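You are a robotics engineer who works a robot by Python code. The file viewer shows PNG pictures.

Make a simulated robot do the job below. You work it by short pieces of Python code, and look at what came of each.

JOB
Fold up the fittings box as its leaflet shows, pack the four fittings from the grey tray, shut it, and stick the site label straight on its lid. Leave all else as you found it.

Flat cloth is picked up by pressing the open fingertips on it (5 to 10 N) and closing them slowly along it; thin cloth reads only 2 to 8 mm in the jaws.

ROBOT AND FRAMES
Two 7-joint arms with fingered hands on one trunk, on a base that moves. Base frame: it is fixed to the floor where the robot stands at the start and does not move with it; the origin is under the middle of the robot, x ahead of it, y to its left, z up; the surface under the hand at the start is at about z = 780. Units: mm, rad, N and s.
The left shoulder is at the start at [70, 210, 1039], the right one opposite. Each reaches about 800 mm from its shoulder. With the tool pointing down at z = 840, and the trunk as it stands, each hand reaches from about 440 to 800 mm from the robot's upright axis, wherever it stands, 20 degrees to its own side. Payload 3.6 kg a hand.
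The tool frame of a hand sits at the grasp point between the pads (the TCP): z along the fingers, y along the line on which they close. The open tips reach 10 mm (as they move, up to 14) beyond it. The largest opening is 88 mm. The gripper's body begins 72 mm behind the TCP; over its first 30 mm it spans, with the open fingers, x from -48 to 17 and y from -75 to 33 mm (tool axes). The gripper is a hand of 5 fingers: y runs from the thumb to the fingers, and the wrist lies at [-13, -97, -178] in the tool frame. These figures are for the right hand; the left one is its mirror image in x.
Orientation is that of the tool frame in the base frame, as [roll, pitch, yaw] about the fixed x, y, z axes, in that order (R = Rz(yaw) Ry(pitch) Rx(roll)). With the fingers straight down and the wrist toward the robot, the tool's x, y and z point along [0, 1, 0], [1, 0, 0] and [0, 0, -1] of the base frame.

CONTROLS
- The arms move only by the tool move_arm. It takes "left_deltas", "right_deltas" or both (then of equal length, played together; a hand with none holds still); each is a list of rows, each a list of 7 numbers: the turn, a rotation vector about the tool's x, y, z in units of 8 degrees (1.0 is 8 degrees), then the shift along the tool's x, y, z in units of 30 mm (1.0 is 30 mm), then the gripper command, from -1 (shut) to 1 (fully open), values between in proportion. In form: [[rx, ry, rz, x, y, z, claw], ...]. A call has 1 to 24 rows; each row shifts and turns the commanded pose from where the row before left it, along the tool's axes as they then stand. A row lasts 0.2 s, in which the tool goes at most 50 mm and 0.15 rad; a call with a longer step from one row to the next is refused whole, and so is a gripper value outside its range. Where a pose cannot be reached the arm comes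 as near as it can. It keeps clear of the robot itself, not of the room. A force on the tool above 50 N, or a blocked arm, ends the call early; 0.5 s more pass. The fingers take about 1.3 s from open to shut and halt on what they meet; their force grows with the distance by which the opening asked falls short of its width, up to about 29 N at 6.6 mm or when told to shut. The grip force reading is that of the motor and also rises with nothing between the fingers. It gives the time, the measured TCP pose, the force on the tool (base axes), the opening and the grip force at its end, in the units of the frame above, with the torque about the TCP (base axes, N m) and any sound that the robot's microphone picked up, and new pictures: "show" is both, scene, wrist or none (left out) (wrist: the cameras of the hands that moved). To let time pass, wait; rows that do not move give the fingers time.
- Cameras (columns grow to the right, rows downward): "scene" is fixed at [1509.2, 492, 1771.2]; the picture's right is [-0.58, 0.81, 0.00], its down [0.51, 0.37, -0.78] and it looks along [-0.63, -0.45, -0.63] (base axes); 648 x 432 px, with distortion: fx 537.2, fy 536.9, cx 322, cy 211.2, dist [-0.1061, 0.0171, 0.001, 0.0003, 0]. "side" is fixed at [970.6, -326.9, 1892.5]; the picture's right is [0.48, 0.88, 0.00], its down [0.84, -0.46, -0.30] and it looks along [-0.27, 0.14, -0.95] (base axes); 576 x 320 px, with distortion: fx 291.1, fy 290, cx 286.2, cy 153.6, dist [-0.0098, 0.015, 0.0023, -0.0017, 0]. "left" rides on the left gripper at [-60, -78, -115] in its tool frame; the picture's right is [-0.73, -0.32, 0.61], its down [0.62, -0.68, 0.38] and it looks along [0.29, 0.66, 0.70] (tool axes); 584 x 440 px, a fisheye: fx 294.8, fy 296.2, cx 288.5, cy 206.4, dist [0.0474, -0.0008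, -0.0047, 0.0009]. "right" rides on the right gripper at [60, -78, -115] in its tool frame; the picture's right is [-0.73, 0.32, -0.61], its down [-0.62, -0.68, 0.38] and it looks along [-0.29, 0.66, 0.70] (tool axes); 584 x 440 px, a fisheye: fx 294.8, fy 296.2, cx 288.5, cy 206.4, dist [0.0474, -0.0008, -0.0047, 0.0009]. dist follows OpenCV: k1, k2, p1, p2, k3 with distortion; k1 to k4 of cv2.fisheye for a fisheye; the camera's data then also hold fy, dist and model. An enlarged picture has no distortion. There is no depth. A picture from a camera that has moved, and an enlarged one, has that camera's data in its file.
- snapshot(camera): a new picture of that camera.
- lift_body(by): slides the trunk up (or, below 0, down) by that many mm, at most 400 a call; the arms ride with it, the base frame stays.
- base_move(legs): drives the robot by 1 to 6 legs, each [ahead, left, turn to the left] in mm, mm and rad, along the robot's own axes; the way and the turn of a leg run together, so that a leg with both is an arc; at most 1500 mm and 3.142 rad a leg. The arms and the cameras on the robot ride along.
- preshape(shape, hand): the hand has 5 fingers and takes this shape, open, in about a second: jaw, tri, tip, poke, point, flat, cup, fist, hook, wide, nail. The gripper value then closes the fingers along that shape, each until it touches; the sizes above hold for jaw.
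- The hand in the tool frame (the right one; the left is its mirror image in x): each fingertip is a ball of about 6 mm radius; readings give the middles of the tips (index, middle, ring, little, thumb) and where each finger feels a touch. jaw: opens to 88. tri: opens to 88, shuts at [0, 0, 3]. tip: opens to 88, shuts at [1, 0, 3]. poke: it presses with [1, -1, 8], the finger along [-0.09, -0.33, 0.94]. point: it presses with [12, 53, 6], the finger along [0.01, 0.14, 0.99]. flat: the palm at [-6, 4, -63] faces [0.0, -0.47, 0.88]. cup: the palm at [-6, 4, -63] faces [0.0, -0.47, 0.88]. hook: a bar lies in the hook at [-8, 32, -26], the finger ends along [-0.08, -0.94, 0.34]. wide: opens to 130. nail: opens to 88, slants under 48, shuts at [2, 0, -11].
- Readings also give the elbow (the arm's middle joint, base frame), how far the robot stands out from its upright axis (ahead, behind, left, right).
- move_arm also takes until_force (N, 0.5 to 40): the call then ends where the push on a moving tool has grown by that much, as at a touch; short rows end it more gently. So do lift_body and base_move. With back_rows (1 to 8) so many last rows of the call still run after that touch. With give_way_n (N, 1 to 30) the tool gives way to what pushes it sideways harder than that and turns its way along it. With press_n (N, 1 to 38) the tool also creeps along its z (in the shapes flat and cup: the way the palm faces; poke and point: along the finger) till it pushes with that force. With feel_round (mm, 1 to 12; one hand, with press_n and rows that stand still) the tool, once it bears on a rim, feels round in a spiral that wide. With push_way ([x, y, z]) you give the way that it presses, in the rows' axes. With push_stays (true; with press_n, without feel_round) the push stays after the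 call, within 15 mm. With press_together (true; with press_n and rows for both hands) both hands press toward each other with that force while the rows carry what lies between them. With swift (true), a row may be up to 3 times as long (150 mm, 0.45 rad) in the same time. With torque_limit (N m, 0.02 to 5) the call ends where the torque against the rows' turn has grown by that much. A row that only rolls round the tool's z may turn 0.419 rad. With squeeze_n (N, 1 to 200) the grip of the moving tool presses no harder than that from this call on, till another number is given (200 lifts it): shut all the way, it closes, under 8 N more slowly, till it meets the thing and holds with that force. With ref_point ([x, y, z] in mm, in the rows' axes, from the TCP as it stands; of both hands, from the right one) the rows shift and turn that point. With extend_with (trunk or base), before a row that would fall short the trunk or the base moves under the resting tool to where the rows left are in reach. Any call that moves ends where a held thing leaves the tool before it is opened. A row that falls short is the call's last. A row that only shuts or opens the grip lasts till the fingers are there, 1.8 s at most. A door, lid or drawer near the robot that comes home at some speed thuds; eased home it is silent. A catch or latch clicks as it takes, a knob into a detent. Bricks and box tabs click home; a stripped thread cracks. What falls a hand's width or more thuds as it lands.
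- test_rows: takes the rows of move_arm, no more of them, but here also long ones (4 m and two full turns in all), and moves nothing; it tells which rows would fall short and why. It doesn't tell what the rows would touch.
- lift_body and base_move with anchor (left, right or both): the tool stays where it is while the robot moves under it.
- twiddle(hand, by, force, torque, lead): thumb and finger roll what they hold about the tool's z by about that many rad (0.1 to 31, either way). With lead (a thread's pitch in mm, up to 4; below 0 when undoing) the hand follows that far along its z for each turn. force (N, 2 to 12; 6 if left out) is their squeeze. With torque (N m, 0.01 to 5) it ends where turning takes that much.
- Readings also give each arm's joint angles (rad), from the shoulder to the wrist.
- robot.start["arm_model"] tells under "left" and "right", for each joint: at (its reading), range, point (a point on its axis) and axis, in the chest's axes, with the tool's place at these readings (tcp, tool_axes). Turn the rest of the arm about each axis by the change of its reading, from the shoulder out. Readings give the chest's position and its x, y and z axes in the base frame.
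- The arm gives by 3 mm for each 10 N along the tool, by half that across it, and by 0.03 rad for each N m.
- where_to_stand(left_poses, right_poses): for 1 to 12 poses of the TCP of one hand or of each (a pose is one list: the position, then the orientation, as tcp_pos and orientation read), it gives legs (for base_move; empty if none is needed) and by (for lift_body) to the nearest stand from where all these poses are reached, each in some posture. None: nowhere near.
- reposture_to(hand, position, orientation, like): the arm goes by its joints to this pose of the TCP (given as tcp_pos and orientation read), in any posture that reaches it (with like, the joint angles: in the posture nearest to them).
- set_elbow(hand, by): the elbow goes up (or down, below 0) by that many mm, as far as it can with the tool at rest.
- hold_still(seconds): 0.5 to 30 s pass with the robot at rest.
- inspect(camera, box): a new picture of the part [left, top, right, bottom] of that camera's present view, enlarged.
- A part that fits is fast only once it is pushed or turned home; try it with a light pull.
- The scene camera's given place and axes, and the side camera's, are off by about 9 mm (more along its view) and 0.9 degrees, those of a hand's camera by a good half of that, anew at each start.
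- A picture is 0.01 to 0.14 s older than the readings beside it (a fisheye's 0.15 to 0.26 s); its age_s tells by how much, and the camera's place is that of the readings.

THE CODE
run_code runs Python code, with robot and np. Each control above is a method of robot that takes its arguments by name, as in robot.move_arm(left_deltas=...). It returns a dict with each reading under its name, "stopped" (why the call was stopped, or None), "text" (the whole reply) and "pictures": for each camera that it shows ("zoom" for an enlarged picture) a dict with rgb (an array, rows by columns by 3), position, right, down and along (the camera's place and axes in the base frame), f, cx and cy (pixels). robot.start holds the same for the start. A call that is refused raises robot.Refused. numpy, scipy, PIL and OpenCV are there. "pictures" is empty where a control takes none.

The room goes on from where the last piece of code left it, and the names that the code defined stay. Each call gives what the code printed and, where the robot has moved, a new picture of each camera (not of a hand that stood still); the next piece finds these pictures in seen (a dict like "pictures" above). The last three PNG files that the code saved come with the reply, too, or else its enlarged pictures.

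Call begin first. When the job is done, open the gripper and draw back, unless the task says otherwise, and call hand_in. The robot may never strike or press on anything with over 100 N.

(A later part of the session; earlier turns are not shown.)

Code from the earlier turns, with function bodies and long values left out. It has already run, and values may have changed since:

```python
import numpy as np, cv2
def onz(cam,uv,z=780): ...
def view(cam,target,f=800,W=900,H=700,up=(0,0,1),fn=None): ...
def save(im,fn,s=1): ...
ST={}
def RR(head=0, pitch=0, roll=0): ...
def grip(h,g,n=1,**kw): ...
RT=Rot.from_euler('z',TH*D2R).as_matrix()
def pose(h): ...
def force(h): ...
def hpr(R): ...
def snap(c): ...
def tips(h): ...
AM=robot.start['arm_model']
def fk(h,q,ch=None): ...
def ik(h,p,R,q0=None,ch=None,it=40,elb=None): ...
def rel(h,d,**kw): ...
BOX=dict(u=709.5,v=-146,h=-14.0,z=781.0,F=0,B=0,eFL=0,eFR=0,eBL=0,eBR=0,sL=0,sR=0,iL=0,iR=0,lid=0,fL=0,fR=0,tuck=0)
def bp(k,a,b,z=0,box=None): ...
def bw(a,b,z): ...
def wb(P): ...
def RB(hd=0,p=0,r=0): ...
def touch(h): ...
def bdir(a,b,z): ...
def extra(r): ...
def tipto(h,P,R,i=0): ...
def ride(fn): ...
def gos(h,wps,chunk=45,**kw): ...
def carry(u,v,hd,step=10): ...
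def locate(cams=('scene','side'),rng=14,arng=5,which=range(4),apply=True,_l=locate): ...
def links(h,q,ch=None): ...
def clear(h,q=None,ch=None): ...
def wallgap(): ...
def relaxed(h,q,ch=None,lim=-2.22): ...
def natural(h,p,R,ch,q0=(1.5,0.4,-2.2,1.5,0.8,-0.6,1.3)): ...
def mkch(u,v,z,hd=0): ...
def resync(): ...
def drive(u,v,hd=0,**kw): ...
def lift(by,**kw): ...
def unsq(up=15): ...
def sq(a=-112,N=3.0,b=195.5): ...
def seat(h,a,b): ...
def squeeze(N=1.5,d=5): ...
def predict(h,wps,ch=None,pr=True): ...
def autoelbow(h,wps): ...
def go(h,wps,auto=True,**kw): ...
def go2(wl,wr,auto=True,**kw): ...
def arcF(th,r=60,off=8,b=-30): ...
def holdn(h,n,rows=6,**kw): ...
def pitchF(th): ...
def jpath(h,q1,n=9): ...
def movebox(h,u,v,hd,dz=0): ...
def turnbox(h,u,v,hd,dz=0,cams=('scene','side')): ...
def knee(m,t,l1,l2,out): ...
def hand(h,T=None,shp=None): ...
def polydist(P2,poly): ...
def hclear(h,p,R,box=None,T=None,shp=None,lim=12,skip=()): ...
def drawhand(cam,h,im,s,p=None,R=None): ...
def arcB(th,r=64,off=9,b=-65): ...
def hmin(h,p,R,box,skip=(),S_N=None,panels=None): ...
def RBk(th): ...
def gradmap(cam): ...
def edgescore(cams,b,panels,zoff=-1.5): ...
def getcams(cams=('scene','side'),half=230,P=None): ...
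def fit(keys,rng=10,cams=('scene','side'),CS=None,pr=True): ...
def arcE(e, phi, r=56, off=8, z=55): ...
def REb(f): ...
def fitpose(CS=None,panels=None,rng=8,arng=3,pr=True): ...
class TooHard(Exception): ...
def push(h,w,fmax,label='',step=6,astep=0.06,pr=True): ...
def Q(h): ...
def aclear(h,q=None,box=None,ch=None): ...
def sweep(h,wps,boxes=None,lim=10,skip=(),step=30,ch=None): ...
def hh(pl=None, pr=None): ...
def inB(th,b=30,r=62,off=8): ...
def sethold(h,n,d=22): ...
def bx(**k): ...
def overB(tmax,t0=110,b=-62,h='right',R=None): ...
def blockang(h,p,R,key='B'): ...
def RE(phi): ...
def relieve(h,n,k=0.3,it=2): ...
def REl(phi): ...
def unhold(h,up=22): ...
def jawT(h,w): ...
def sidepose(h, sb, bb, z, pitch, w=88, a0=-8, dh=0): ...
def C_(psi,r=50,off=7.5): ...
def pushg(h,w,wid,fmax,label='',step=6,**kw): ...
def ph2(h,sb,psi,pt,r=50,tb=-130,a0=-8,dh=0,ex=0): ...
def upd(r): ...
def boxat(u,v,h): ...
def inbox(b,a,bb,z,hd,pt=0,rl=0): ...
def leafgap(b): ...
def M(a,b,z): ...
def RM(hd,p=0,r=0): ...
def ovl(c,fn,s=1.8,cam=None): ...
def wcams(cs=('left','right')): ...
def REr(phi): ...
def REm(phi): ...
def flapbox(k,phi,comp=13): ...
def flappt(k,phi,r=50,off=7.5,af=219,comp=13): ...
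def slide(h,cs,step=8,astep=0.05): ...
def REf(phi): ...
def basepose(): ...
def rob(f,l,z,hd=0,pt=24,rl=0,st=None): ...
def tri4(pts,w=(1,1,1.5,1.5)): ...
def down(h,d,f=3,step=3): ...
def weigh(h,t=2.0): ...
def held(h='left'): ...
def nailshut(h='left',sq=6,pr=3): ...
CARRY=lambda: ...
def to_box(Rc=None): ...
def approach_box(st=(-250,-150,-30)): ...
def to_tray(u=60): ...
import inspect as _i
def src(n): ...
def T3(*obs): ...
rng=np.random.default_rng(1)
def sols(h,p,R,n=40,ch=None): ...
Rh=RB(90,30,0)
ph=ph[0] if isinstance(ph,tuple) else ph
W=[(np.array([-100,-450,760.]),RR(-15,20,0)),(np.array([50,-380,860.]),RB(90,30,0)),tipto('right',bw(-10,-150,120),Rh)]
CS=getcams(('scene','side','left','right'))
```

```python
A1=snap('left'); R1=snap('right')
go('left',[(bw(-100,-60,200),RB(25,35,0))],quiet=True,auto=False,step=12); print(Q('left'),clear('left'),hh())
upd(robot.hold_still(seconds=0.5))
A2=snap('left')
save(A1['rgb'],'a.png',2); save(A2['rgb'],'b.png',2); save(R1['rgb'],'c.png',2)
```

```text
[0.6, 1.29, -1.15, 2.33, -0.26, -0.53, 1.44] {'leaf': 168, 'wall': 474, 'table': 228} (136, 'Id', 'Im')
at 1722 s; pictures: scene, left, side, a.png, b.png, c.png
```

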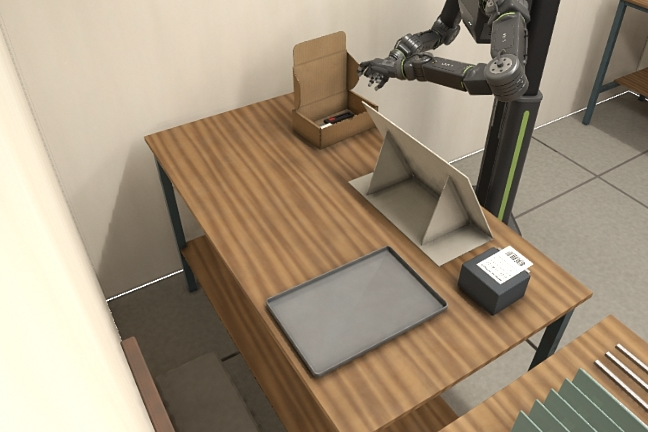

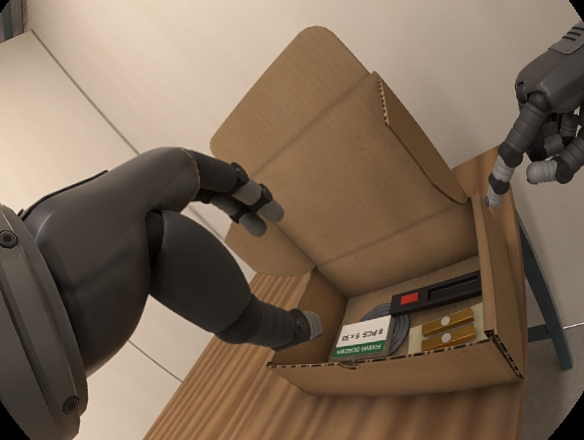

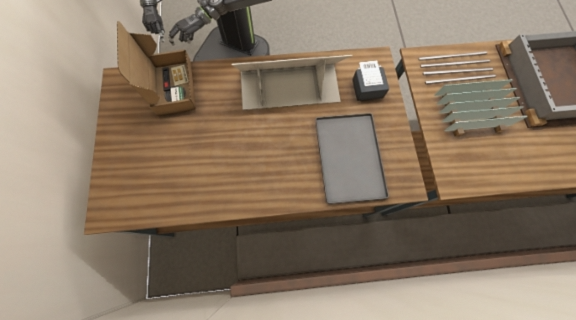

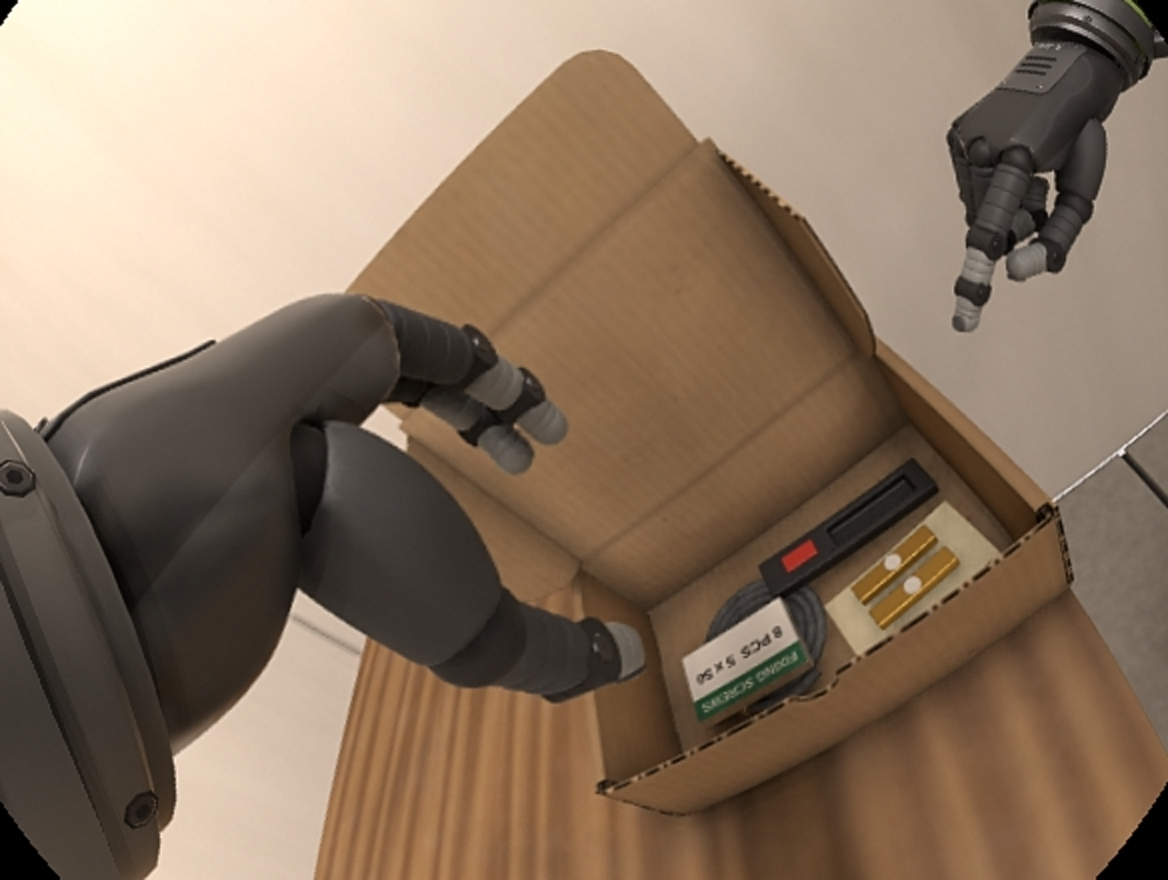

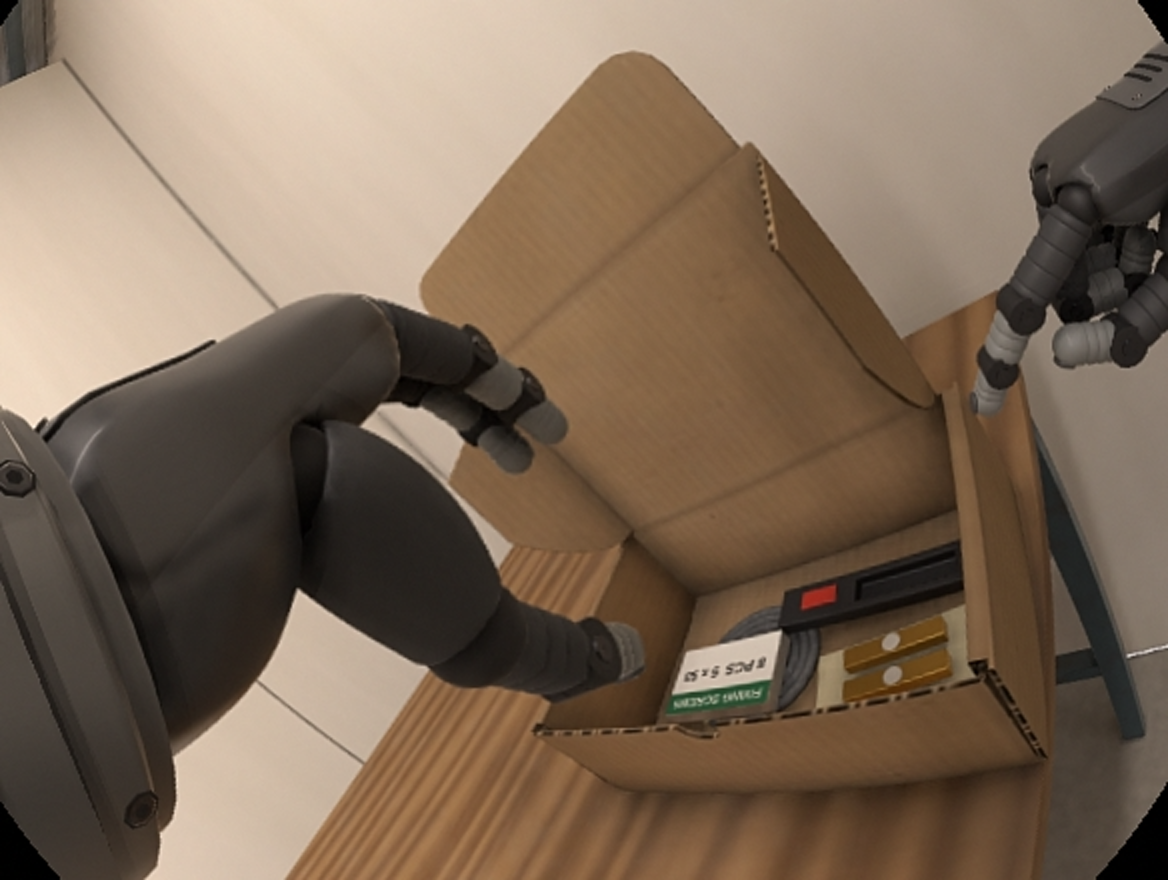

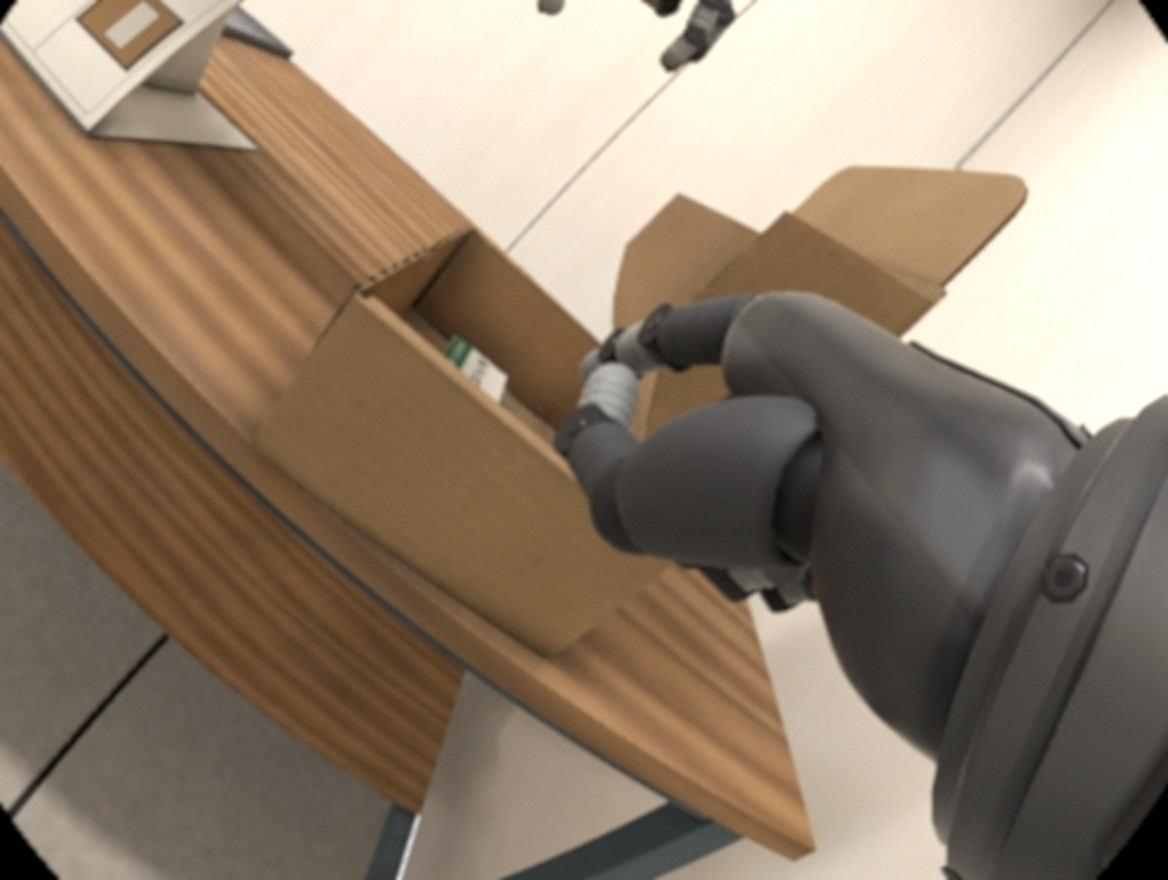

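```python
for nm,obs in [('lid top R',[(A1,(709,138)),(A2,(749,143)),(R1,(944,292))]),
               ('lid top R (left only)',[(A1,(709,138)),(A2,(749,143))]),
               ('flapR tip',[(A1,(803,218)),(A2,(775,251)),(R1,(787,212))]),
               ('tuck R corner',[(A1,(603,50)),(A2,(637,51)),(R1,(1024,181))]),
               ('F top R',[(A1,(1057,510)),(A2,(984,676)),(R1,(357,287))]),
               ('F top L',[(A1,(598,791)),(A2,(535,733)),(R1,(470,230))]),
               ('hinge L',[(A1,(580,562)),(A2,(633,531))]),
               ('right index',[(A1,(965,321)),(A2,(987,402))]),
               ('rim R front',[(A1,(1045,506)),(A2,(981,662)),(R1,(367,297))]),
               ('notch',[(A1,(815,694)),(A2,(702,735))])]:
    P,e=T3(*obs); print(nm,wb(P).round(1),e)
print('index true',wb(tips('right')[0]))
print(wb(bp('lid',309,-111.5)),wb(bp('lid',155.5,-111.5)),wb(bp('F',-157.5,-120)),wb(bp('fR',279,-180)),wb(bp('tuck',377,-96)))
```

```text
lid top R [  75.5 -114.5  232.6] [0.5, 0.8, 0.4]
lid top R (left only) [  76.7 -114.6  232.6] [0.6, 0.6]
flapR tip [   7.3 -112.1  202.9] [0.4, 0.7, 0.9]
tuck R corner [  73.1 -104.5  296. ] [1.9, 1.9, 1.3]
F top R [ -85.7 -122.7   80.8] [0.4, 0.2, 0.5]
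F top L [-78.8 122.7  75.4] [1.6, 0.5, 1.4]
hinge L [ 79.4 109.9  78.1] [0.4, 0.4]
right index [  -6.5 -148.2  119.1] [0.3, 0.3]
rim R front [ -80.3 -121.2   79.9] [0.7, 0.6, 1.0]
notch [-81.6   3.7  68.1] [0.1, 0.1]
index true [ -11.12 -149.11  119.8 ]
[  69.35 -111.5   229.56] [  80.75 -111.5    76.48] [ -82.25 -120.     78.43] [   3.27 -111.78  194.55] [ 70.5  -96.   297.55]
at 1722 s; pictures: none, as the robot has not moved
```

```python
HH=np.array([81.5,77.]); LL=155.5; TT=70.
def dv(x): return np.array([np.cos(np.radians(x)),np.sin(np.radians(x))])
def tk(th,t,s,off=0): return HH+LL*dv(th)+s*dv(th+t)+off*dv(th+t-90)
def pinchpose(th,t,pt,s=59,b=-20,hd=0):
    R=RB(hd,pt,0); x=tk(th,t,s); return bw(x[0],b,x[1])-R@np.array([0,0,3.]),R
def bx(th,t): return dict(lid=th-BOX['B'],tuck=t)
BOX['fL']=86; BOX['fR']=91; BOX['tuck']=0; BOX['lid']=4.5
seq=[(93.5,0,22),(95,35,45),(90,70,62),(84,104,78)]
p0,R0=pinchpose(*seq[0])
W=[(bw(-40,-20,300),RB(0,30,0)),(p0+np.array([0,0,35])-bdir(1,0,0)*5,R0)]+[pinchpose(*s) for s in seq]
predict('left',W)
sweep('left',W,boxes=[{},{}]+[bx(*s[:2]) for s in seq])
```

```text
predict left worst {'leaf': 18, 'wall': 314, 'table': 64} end {'leaf': 29, 'wall': 396, 'table': 64} err 0.846 q [0.69, 0.53, -0.98, 0.9, 0.16, 1.41, 1.64] elbow [ 147.   17. 1029.]
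0 [1.72, 0.8, -2.07, 1.25, 0.03, 1.41, 1.19] e0.557 [34, 434, 231] (204, 'tuck') {}
1 [2.17, 0.58, -2.42, 1.7, 0.09, 0.15, 1.89] e0.475 [100, 317, 323] (178, 'tuck') {}
2 [1.66, 0.45, -2.01, 1.01, 0.01, 1.41, 1.19] e0.460 [166, 314, 323] (89, 'tuck') {'Tp/tuck': -4, 'Td/tuck': -4, 'Tb/tuck': -2, 'Id/tuck': 7}
3 [1.39, 0.69, -1.76, 1.04, 0.14, 1.41, 1.3] e0.686 [61, 359, 254] (119, 'tuck') {'ring/tuck': -22, 'Tb/tuck': -9, 'palm/tuck': -8, 'Tp/tuck': 5}
4 [0.96, 0.68, -1.26, 0.98, 0.12, 1.41, 1.48] e0.789 [18, 395, 153] (107, 'F') {'ring/fL': -25, 'palm/tuck': -17, 'Rd/tuck': -1, 'Ld/tuck': 1, 'ring/tuck': 1, 'palm/fL': 1, 'wrist/fL': 3, 'Rm/tuck': 4, 'Lm/tuck': 6}
5 [0.69, 0.53, -0.98, 0.9, 0.16, 1.41, 1.64] e0.846 [29, 358, 64] (44, 'F') {'ring/fL': -33, 'wrist/sL': -24, 'wrist/rL': -24, 'wrist/fL': -19, 'wrist/eBL': -18, 'wrist/iL': -17, 'palm/tuck': -12, 'Lp/tuck': -10, 'Lm/tuck': -9, 'Rp/tuck': -7, 'Rm/tuck': -4, 'Rd/tuck': -3, 'Ip/tuck': -2, 'Mp/tuck': -2, 'Ld/tuck': 1, 'palm/fL': 1, 'wrist/eFL': 6, 'wrist/B': 8, 'wrist/lid': 10}
at 1722 s; pictures: none, as the robot has not moved
```

```python
def fam(h,p,R,n=30,ch=None):
    S=sols(h,p,R,n=n,ch=ch); S.sort(key=lambda q:fk(h,q,ch)[2][3][2] if ch is not None else fk(h,q)[2][3][2])
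    for q in S: print('   ',q.round(2),clear(h,q,ch),(fk(h,q,ch) if ch is not None else fk(h,q))[2][3].round())
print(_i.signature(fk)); print(np.array(AM['left']['range']))
for s in seq:
    print(s); fam('left',*pinchpose(*s))
```

```text
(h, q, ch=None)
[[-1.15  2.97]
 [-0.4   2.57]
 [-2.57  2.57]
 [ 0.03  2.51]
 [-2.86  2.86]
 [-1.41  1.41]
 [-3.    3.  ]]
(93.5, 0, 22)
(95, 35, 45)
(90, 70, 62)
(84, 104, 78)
at 1722 s; pictures: none, as the robot has not moved
```

```python
import types
def allnames(co):
    s=set(co.co_names)
    for c in co.co_consts:
        if isinstance(c,types.CodeType): s|=allnames(c)
    return s
new=['R0','R1','A1','A2','L0','L1','L2','S1','S2','HH','LL','TT','dv','tk','bx','seq','fam','sols','W','p0','Rh','ph','T3','rng','e','w','z','t','o','c','cs','c1','c2','P','hd','a','b','pt','src','f','n','k','s','p','R','q','obs','nm','i','LABS','CS']
for nm_,f_ in list(globals().items()):
    if isinstance(f_,types.FunctionType) and f_.__code__.co_filename.startswith('code') and nm_ not in new+['pinchpose','allnames']:
        import dis
        def gl(co):
            s={i.argval for i in dis.get_instructions(co) if i.opname=='LOAD_GLOBAL'}
            for c in co.co_consts:
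                if isinstance(c,types.CodeType): s|=gl(c)
            return s
        x=gl(f_.__code__)&set(new)
        if x: print(nm_,x)
dis.dis(RR)
```

```text
4           RESUME                   0

  6           LOAD_GLOBAL              0 (Rot)
              LOAD_ATTR                3 (from_euler + NULL|self)
              LOAD_CONST               1 ('z')
              LOAD_FAST                0 (head)
              LOAD_GLOBAL              4 (D2R)
              BINARY_OP                5 (*)
              CALL                     2
              LOAD_ATTR                7 (as_matrix + NULL|self)
              CALL                     0
              LOAD_GLOBAL              8 (R0)
              BINARY_OP                4 (@)
              LOAD_GLOBAL              0 (Rot)
              LOAD_ATTR                3 (from_euler + NULL|self)
              LOAD_CONST               2 ('x')
              LOAD_FAST                1 (pitch)
              UNARY_NEGATIVE
              LOAD_GLOBAL              4 (D2R)
              BINARY_OP                5 (*)
              CALL                     2
              LOAD_ATTR                7 (as_matrix + NULL|self)
              CALL                     0
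              BINARY_OP                4 (@)
              LOAD_GLOBAL              0 (Rot)
              LOAD_ATTR                3 (from_euler + NULL|self)
              LOAD_CONST               3 ('y')
              LOAD_FAST                2 (roll)
              LOAD_GLOBAL              4 (D2R)
              BINARY_OP                5 (*)
              CALL                     2
              LOAD_ATTR                7 (as_matrix + NULL|self)
              CALL                     0
              BINARY_OP                4 (@)
              RETURN_VALUE
at 1722 s; pictures: none, as the robot has not moved
```

```python
R0=np.array([[0,1,0],[1,0,0],[0,0,-1.]])
print(hpr(RR(10,20,5)), RR.__code__.co_filename)
def gl(co):
    s={i.argval for i in dis.get_instructions(co) if i.opname=='LOAD_GLOBAL'}
    for c in co.co_consts:
        if isinstance(c,types.CodeType): s|=gl(c)
    return s
USED={}
for nm_,f_ in list(globals().items()):
    if isinstance(f_,types.FunctionType) and f_.__globals__ is globals():
        for g_ in gl(f_.__code__):
            if g_ in globals() and not isinstance(globals()[g_],(types.FunctionType,types.ModuleType)): USED.setdefault(g_,[]).append(nm_)
print({k:v[:4] for k,v in USED.items()})
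for nm_,f_ in list(globals().items()):
    if isinstance(f_,types.FunctionType) and f_.__globals__ is globals() and nm_ not in new+['pinchpose','allnames','gl']:
        x=gl(f_.__code__)&set(new+['gl'])
        if x: print(nm_,x)
```

```text
[10. 20.  5.] <string>
{'LOG': ['upd'], 'RT': ['pose', 'force', 'fix', 'chest'], 'Rot': ['pose', 'RR', 'interp', 'nsteps'], 'ST': ['pose', 'brief', 'extra', 'drive'], 'D2R': ['RR', 'torows', 'toT', 'frT'], 'R0': ['RR', 'hpr'], 'Unsafe': ['go', '_go', 'go2', '_go2'], 'PRED': ['go', 'predict', 'go2', 'autoelbow'], 'KNOWN': ['extra'], 'robot': ['extra', 'grip', 'snap', 'zoom'], 'GR': ['grip', 'shape', '_go', 'holdn'], 'TH': ['toT', 'frT', 'drive'], 'CORR': ['fix', 'solve'], 'AMX': ['fk'], 'AM': ['ik', 'family', 'sols'], 'views': ['gather', 'solve'], 'F': ['gather', 'solve'], 'ref': ['gather'], 'names': ['solve'], 'Tp': ['rs'], 'Zt': ['rs'], 'PF': ['rs'], 'pk': ['rs'], 'Tu': ['rs'], 'Zs': ['rs'], 'BOX': ['bx', 'frames', 'RB', 'darkmap'], 'CMD': ['start', 'repost', 'settle', 'holdn'], 'POLY': ['boxsegs', 'hclear', 'hmin', 'edgescore'], 'LAST': ['look'], 'SL': ['slotscore'], 'KB': ['RBk'], 'AFF': ['fit'], 'TooHard': ['push', 'sethold', 'pushg', 'held'], 'Rk': ['overB'], 'LID0': ['flapbox'], 'Cs': ['tri4'], 'rng': ['sols'], 'LL': ['tk'], 'HH': ['tk']}
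RR {'R0'}
hpr {'R0'}
at 1722 s; pictures: none, as the robot has not moved
```

```python
pa,Ra=pinchpose(*seq[0])
W=[(bw(-40,-20,300),RB(0,30,0)),(pa+np.array([0,0,35])-bdir(1,0,0)*5,Ra)]+[pinchpose(*s) for s in seq]
predict('left',W)
sweep('left',W,boxes=[{},{}]+[bx(*s[:2]) for s in seq])
for s in seq:
    print(s); fam('left',*pinchpose(*s),n=20)
```

```text
predict left worst {'leaf': 85, 'wall': 312, 'table': 114} end {'leaf': 85, 'wall': 342, 'table': 114} err 0.001 q [0.29, 0.3, -0.25, 1.41, 2.48, -0.81, -1.93] elbow [ 55.  13. 958.]
0 [1.69, 1.16, -1.86, 1.97, 2.04, -0.25, -0.53] e0.001 [151, 418, 248] (253, 'tuck') {}
1 [1.89, 0.75, -1.99, 1.7, 1.93, -0.32, -0.17] e0.000 [168, 317, 348] (178, 'tuck') {}
2 [1.83, 0.72, -2.02, 1.68, 1.9, -0.25, -0.17] e0.000 [200, 312, 347] (151, 'tuck') {}
3 [1.01, 0.96, -1.2, 1.82, 2.08, -0.18, -0.85] e0.000 [121, 325, 281] (148, 'tuck') {}
4 [0.39, 0.64, -0.5, 1.7, 2.33, -0.45, -1.51] e0.000 [92, 353, 178] (145, 'tuck') {}
5 [0.29, 0.3, -0.25, 1.41, 2.48, -0.81, -1.93] e0.001 [85, 342, 114] (66, 'F') {}
(93.5, 0, 22)
    [ 1.54  0.78 -1.62  1.68  1.6  -0.48 -0.06] {'leaf': 177, 'wall': 312, 'table': 347} [ 221.   46. 1224.]
    [ 1.82  0.73 -2.    1.68  1.87 -0.26 -0.16] {'leaf': 199, 'wall': 312, 'table': 347} [ 218.   35. 1281.]
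    [-1.15  2.5   0.88  1.68 -0.65  0.13  2.5 ] {'leaf': 213, 'wall': 312, 'table': 347} [ 211.   19. 1321.]
    [ 2.    0.63 -2.28  1.68 -0.51  0.12  2.37] {'leaf': 214, 'wall': 312, 'table': 347} [ 210.   17. 1324.]
    [ 2.02  0.62 -2.32  1.68  2.85 -0.11 -0.97] {'leaf': 216, 'wall': 312, 'table': 347} [ 208.   13. 1330.]
    [-1.12  2.53  0.82  1.68  2.86 -0.11 -0.98] {'leaf': 216, 'wall': 312, 'table': 347} [ 208.   13. 1330.]
    [-1.07  2.57  0.74  1.68 -2.82 -0.11 -1.54] {'leaf': 220, 'wall': 312, 'table': 346} [ 204.    5. 1343.]
(95, 35, 45)
    [ 0.5   0.6  -0.4   1.82  1.45 -0.7  -0.61] {'leaf': 124, 'wall': 351, 'table': 181} [ 126.   64. 1016.]
    [ 0.91  0.93 -1.06  1.81  1.9  -0.24 -0.72] {'leaf': 120, 'wall': 351, 'table': 276} [ 178.  112. 1118.]
    [ 1.13  0.98 -1.37  1.81  2.5  -0.12 -1.21] {'leaf': 122, 'wall': 351, 'table': 281} [ 191.  114. 1155.]
    [ 1.2   0.98 -1.46  1.81  2.86 -0.1  -1.55] {'leaf': 123, 'wall': 351, 'table': 281} [ 193.  114. 1166.]
    [ 1.22  0.99 -1.49  1.82 -0.14  0.09  1.46] {'leaf': 123, 'wall': 351, 'table': 281} [ 194.  113. 1169.]
    [ 1.29  0.99 -1.57  1.81 -2.86 -0.1  -2.08] {'leaf': 124, 'wall': 351, 'table': 281} [ 197.  112. 1179.]
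    [ 1.37  0.99 -1.67  1.82  0.7   0.12  0.68] {'leaf': 125, 'wall': 351, 'table': 281} [ 200.  110. 1191.]
    [ 1.51  0.97 -1.86  1.82  1.11  0.19  0.33] {'leaf': 127, 'wall': 351, 'table': 281} [ 204.  105. 1213.]
    [ 1.77  0.89 -2.21  1.81 -1.71 -0.36 -3.  ] {'leaf': 131, 'wall': 351, 'table': 281} [ 210.   86. 1258.]
    [-1.15  2.41  0.59  1.82  1.62  0.59  0.11] {'leaf': 136, 'wall': 351, 'table': 281} [ 210.   51. 1307.]
(90, 70, 62)
    [ 0.27  0.27 -0.08  1.7   1.74 -0.81 -1.21] {'leaf': 99, 'wall': 355, 'table': 154} [ 50.  12. 955.]
    [ 0.37  0.61 -0.45  1.7  -0.89  0.48  1.68] {'leaf': 92, 'wall': 355, 'table': 173} [ 102.   80. 1001.]
    [ 0.42  0.68 -0.55  1.7   2.43 -0.42 -1.58] {'leaf': 91, 'wall': 355, 'table': 183} [ 113.   91. 1015.]
    [ 0.58  0.82 -0.83  1.7  -0.1   0.34  1.08] {'leaf': 89, 'wall': 355, 'table': 200} [ 142.  108. 1054.]
    [ 0.7   0.88 -1.02  1.7  -2.86 -0.35 -2.38] {'leaf': 89, 'wall': 355, 'table': 199} [ 156.  113. 1078.]
    [ 0.95  0.94 -1.36  1.7   0.78  0.44  0.38] {'leaf': 89, 'wall': 355, 'table': 200} [ 178.  113. 1118.]
    [ 0.96  0.94 -1.38  1.7  -2.34 -0.45 -2.78] {'leaf': 89, 'wall': 355, 'table': 199} [ 179.  112. 1120.]
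    [ 1.27  0.94 -1.8   1.7   1.15  0.6   0.15] {'leaf': 90, 'wall': 355, 'table': 200} [ 199.  100. 1165.]
    [ 1.3   0.93 -1.84  1.7  -1.97 -0.62 -3.  ] {'leaf': 90, 'wall': 355, 'table': 199} [ 200.   98. 1169.]
(84, 104, 78)
    [ 0.27  0.1   0.    1.41 -1.02  0.97  1.4 ] {'leaf': 92, 'wall': 342, 'table': 113} [ 26. -32. 945.]
    [ 0.28 -0.07  0.21  1.41  1.88 -1.13 -1.66] {'leaf': 93, 'wall': 342, 'table': 113} [  7. -73. 946.]
    [ 0.53  0.65 -0.87  1.41 -2.86 -0.72 -2.54] {'leaf': 72, 'wall': 342, 'table': 114} [ 128.   68. 1020.]
    [ 0.55  0.66 -0.9   1.41  0.32  0.73  0.57] {'leaf': 71, 'wall': 342, 'table': 114} [ 131.   69. 1023.]
    [ 1.3   0.69 -2.13  1.41  1.34  1.19  0.07] {'leaf': 76, 'wall': 342, 'table': 114} [ 211.   31. 1149.]
at 1722 s; pictures: none, as the robot has not moved
```

```python
Rh=RB(90,30,0)
go('right',[tipto('right',bw(-15,-121,102),Rh)],quiet=True,step=8); print(Q('right'),clear('right'),wb(tips('right')[0]))
e=np.array([-15,-120.5,0])-wb(tips('right')[0]); 
if np.hypot(e[0],e[1])>0.8: rel('right',bdir(e[0],e[1],0),quiet=True,auto=False,step=2)
upd(robot.hold_still(seconds=0.5))
c=snap('left'); view(c,bw(-15,-120,85),f=1200,W=800,H=600,fn='a.png')
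down('right',18,f=2,step=2); print(wb(tips('right')[0]),touch('right'))
upd(robot.hold_still(seconds=0.5))
c=snap('left'); view(c,bw(-15,-120,85),f=1200,W=800,H=600,fn='b.png')
```

```text
[0.1, 0.4, -0.83, 1.98, -0.1, -0.63, 0.48] {'leaf': 314, 'wall': 168, 'table': 179} [ -13.36 -120.74  102.75]
down None tcp [ 144.2 -338.8  840.5] F [0.1 0.2 1. ] tipz [866.4 879.4 881.6 884.6 872.4] [[11.2, 50.4, 5.5], None, None, None, None]
[ -17.43 -120.43   83.9 ] {'I': [-17.0, -119.4, 78.4]}
at 1727 s; pictures: scene, right, side, a.png, b.png
```

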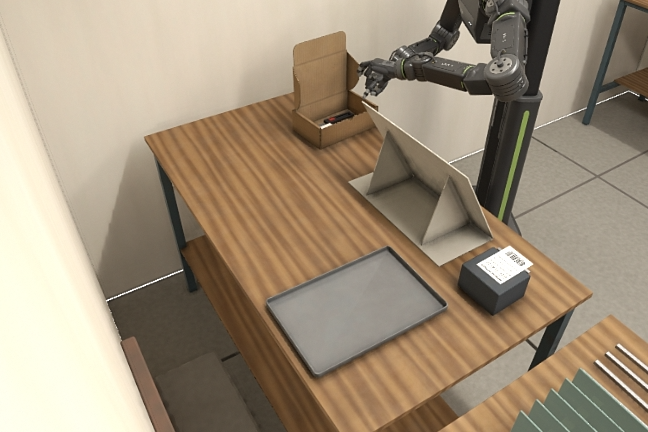

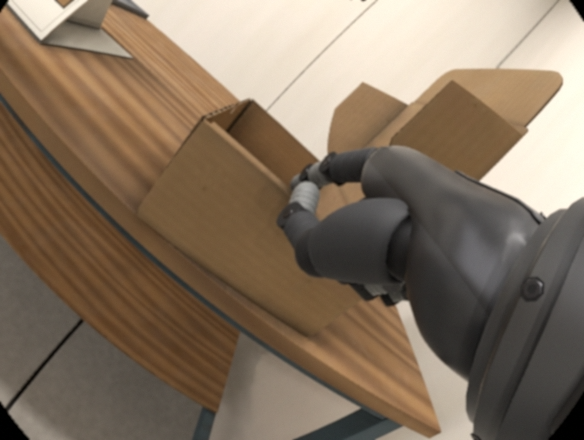

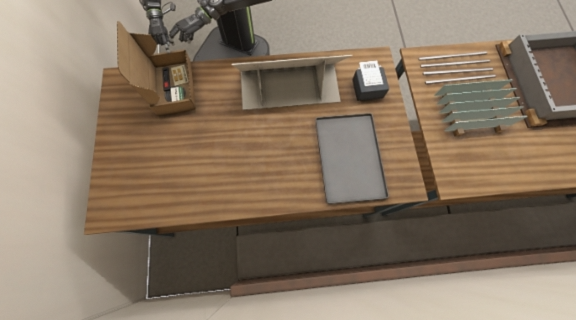

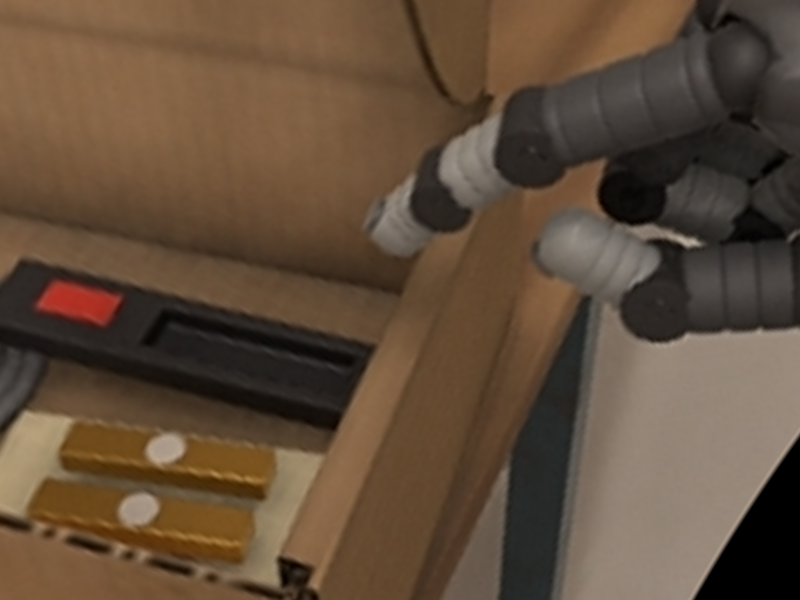

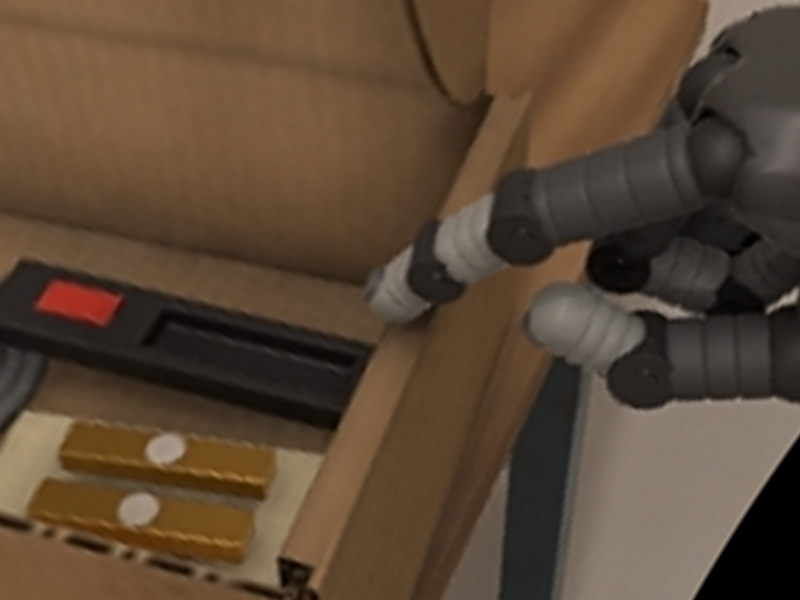

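```python
rel('right',(0,0,2.5),quiet=True,auto=False,step=2)
rel('right',bdir(0,-1.5,0),quiet=True,auto=False,step=2)
down('right',5,f=2,step=1); print(wb(tips('right')[0]),touch('right'))
holdn('right',8); relieve('right',8); print(wb(tips('right')[0]),touch('right'),force('right'))
grip('left',36/44-1,n=2)
pa,Ra=pinchpose(*seq[0])
W=[(bw(-70,-20,290),RB(5,28,0)),(bw(0,-20,335),RB(0,24,0)),(pa+np.array([0,0,38])-bdir(1,0,0)*3,Ra)]
for w in W:
    go('left',[w],quiet=True,auto=False,step=12,astep=0.06); print(Q('left'),clear('left'),force('right'))
print([wb(x).round(1) for x in tips('left')])
upd(robot.hold_still(seconds=0.5))
ovl('left','a.png'); ovl('right','b.png')
```

```text
down stopped in row 5 (right hand): the force on the tool changed by as much as was asked; the commanded pose now lies on the row's line, as far along as the tool got tcp [ 143.3 -340.4  839.6] F [-0.4 -0.1  1.5] tipz [868.  878.5 880.7 883.7 871.5] [[11.1, 52.7, 4.2], None, None, None, None]
[ -16.43 -120.66   85.47] {'I': [-15.4, -119.2, 79.7]}
right [ 143.85 -340.49  836.7 ] hpr [ 6.48 30.57  0.33] F [-0.65  0.48  7.2 ] w 0.0 gf 0.0 elb [-306. -474.  942.]
[ -16.51 -118.99   83.81] {'I': [-15.6, -119.1, 79.6]} [-0.65  0.48  7.2 ]
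[1.6, 1.26, -1.78, 2.07, 1.58, -0.28, -0.1] {'leaf': 154, 'wall': 449, 'table': 331} [ 1.87 -0.28  8.4 ]
[1.68, 1.01, -1.68, 1.88, 1.74, -0.47, -0.14] {'leaf': 196, 'wall': 380, 'table': 386} [0.9  0.94 7.1 ]
[1.71, 0.79, -1.73, 1.7, 1.72, -0.47, -0.07] {'leaf': 202, 'wall': 316, 'table': 385} [-0.54 -0.02  6.8 ]
[array([ 87.7, -28.8, 338.2]), array([ 87.9, -14.4, 337.9]), array([ 41.8,  -0.6, 372.3]), array([ 38. ,   9.6, 377.3]), array([ 43.3, -20.3, 320.4])]
at 1741 s; pictures: scene, right, left, side, a.png, b.png
```

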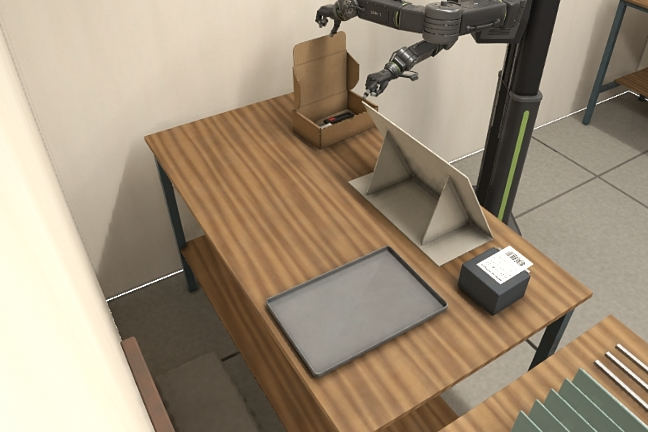

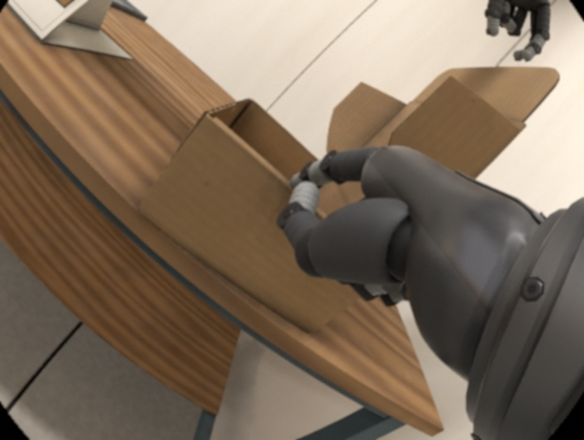

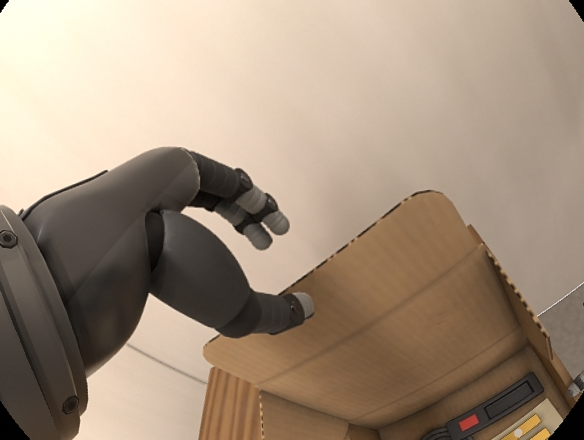

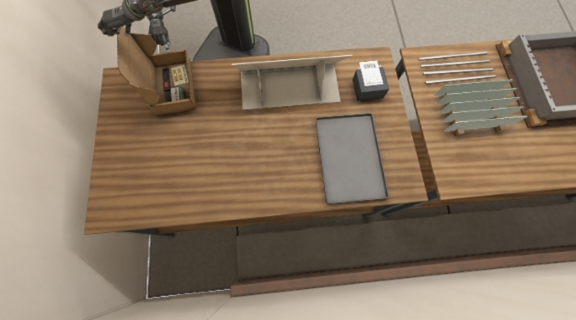

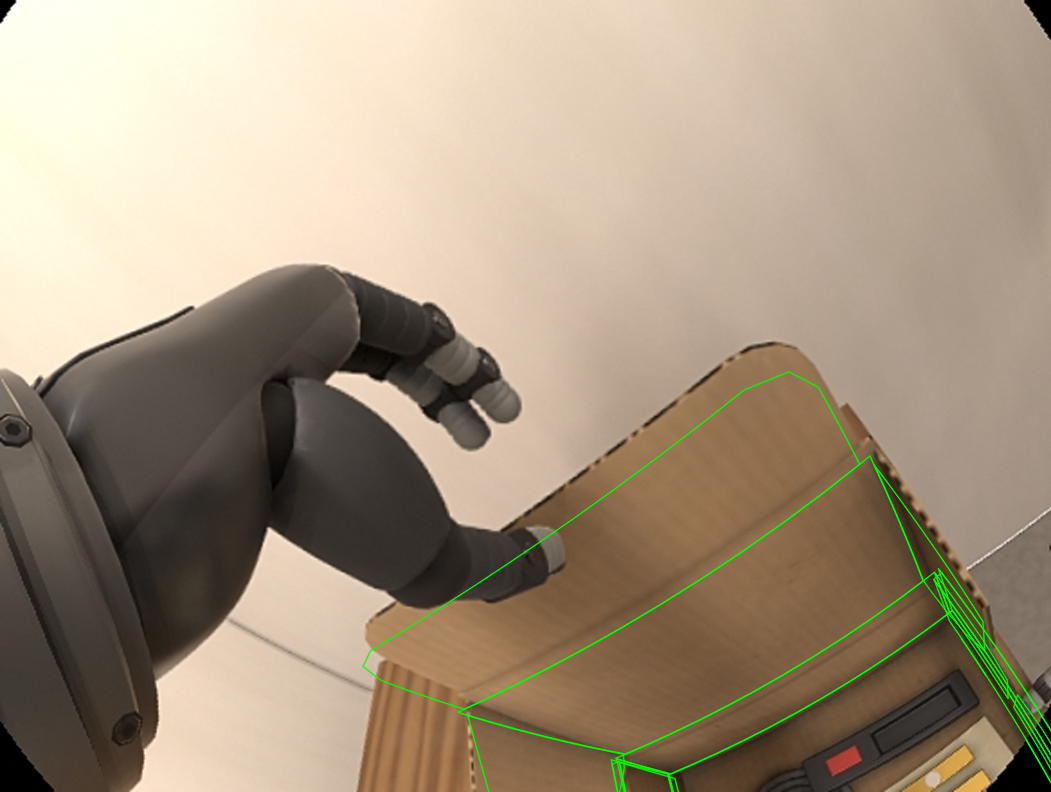

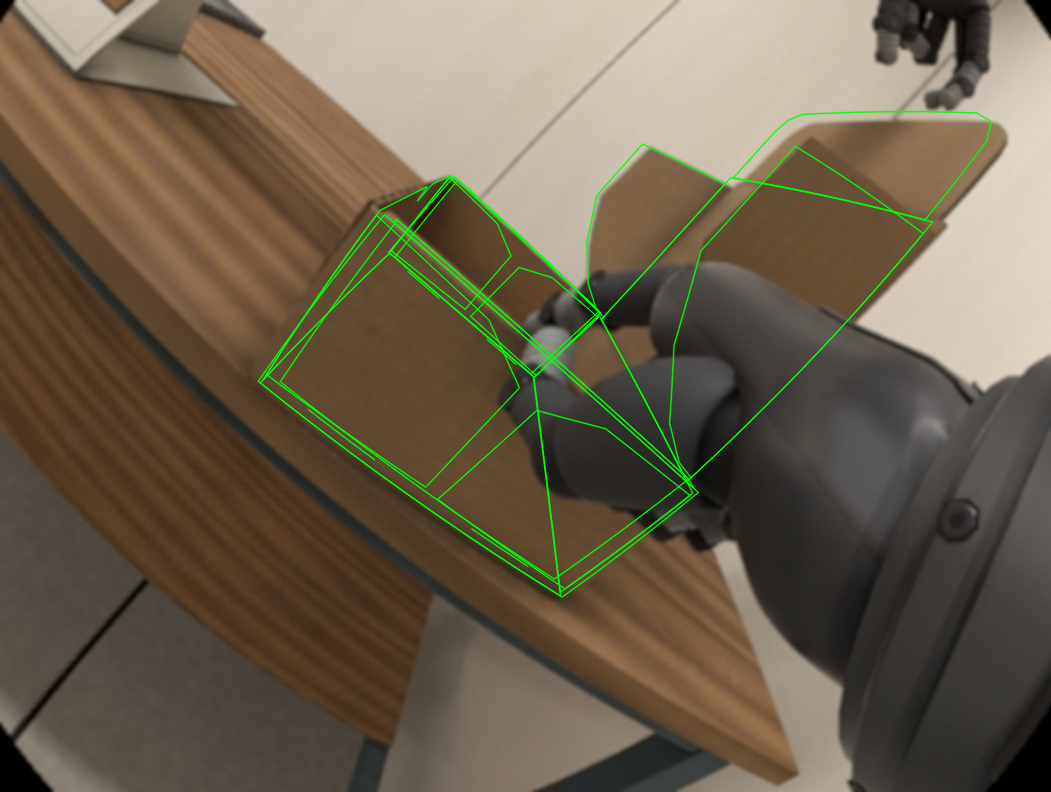

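```python
def rayb(cam,uv):
    # ray of pixel in box frame
    P1=wb(onz(cam,uv,z=cam['position'][2]-100)); C=wb(cam['position']); d=P1-C
    d/=np.linalg.norm(d)
    Pw=onz(cam,uv,z=cam['position'][2]-100)-cam['position']
    if Pw@cam['along']<0: d=-d
    return C,d
def edge2(obs):
    A=[];B=[]
    for cam,uv in obs:
        C,d=rayb(cam,uv); n=np.array([-d[2],d[0]]); n/=np.linalg.norm(n); A.append(n); B.append(n@C[[0,2]])
    return np.linalg.lstsq(np.array(A),np.array(B),rcond=None)[0]
cl=snap('left'); cr=snap('right')
print(edge2([(cl,(640/1.8,433/1.8)),(cr,(900/1.8,121/1.8))]))
print(edge2([(cl,(640/1.8,433/1.8)),(A1,(470/2,160/2)),(A2,(510/2,160/2))]))
print(edge2([(cl,(640/1.8,433/1.8)),(cr,(900/1.8,121/1.8)),(A1,(470/2,160/2)),(A2,(510/2,160/2))]))
print('crease',edge2([(cl,(700/1.8,565/1.8)),(A1,(600/2,240/2)),(A2,(620/2,248/2))]))
```

```text
Traceback (most recent call last):
  File "code243", line 15, in <module>
    print(edge2([(cl,(640/1.8,433/1.8)),(cr,(900/1.8,121/1.8))]))
          ~~~~~^^^^^^^^^^^^^^^^^^^^^^^^^^^^^^^^^^^^^^^^^^^^^^^^^
  File "code243", line 12, in edge2
    C,d=rayb(cam,uv); n=np.array([-d[2],d[0]]); n/=np.linalg.norm(n); A.append(n); B.append(n@C[[0,2]])
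                                   ~^^^
IndexError: index 2 is out of bounds for axis 0 with size 1
at 1741 s; pictures: none, as the robot has not moved
```

```python
def rayb(cam,uv):
    Pz=np.array(onz(cam,uv,z=cam['position'][2]-100)).reshape(-1)
    C=wb(cam['position']); d=wb(Pz)-C; d/=np.linalg.norm(d)
    if (Pz-cam['position'])@cam['along']<0: d=-d
    return C,d
print(edge2([(cl,(640/1.8,433/1.8)),(cr,(900/1.8,121/1.8))]))
print(edge2([(cl,(640/1.8,433/1.8)),(A1,(470/2,160/2)),(A2,(510/2,160/2))]))
print(edge2([(cl,(640/1.8,433/1.8)),(cr,(900/1.8,121/1.8)),(A1,(470/2,160/2)),(A2,(510/2,160/2))]))
print('crease',edge2([(cl,(700/1.8,565/1.8)),(A1,(600/2,240/2)),(A2,(620/2,248/2))]))
```

```text
[ 78.23 303.87]
[ 77.69 303.24]
[ 77.72 303.24]
crease [ 75.03 232.54]
at 1741 s; pictures: none, as the robot has not moved
```

```python
def fb(h='left'):
    Fv=force(h); return np.array([Fv@bdir(1,0,0),Fv@bdir(0,1,0),Fv[2]]).round(1)
def stat(lbl=''):
    upd(robot.hold_still(seconds=0.5))
    def mf(h):
        Fv=RT.T@np.array(ST[h+'_mean force']) if h+'_mean force' in ST else force(h); return np.array([Fv@bdir(1,0,0),Fv@bdir(0,1,0),Fv[2]]).round(1)
    print(lbl,'L',mf('left'),'R',mf('right'),'w',ST['left_grip_width'],'gf',ST['left_gripper_force'],touch('left'),'tipsI/T',wb(tips('left')[0]).round(1),wb(tips('left')[4]).round(1),'Rtip',wb(tips('right')[0]).round(1),Q('left'))
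    return mf('left'),mf('right')
pa,Ra=pinchpose(92.4,-4,20)
go('left',[(pa+np.array([0,0,30]),Ra),(pa,Ra)],quiet=True,auto=False,step=5,astep=0.06); stat('open')
grip('left',-1,n=5,squeeze_n=16); stat('shut')
cl=snap('left'); cr=snap('right'); save(cl['rgb'],'a.png',2); view(cr,bw(40,-20,250),f=700,W=900,H=700,fn='b.png')
```

```text
open L [-0.1  0.2  0. ] R [-0.5  0.8  7.8] w 35.7 gf 0.0 {} tipsI/T [ 99.5 -27.1 298.4] [ 54.5 -18.6 282.4] Rtip [ -15.4 -121.7   82.7] [1.65, 0.73, -1.75, 1.65, 1.66, -0.45, -0.06]
shut L [-0.3  0.9  0. ] R [-0.3 -0.5  8.1] w 0.2 gf 16.1 {'I': [73.7, -29.4, 303.8], 'M': [75.4, -13.6, 290.1], 'T': [72.5, -20.3, 289.7]} tipsI/T [ 77.9 -29.7 289.4] [ 68.1 -21.  287.7] Rtip [ -15.2 -122.9   82.9] [1.66, 0.73, -1.75, 1.65, 1.66, -0.45, -0.05]
at 1747 s; pictures: scene, left, side, a.png, b.png
```

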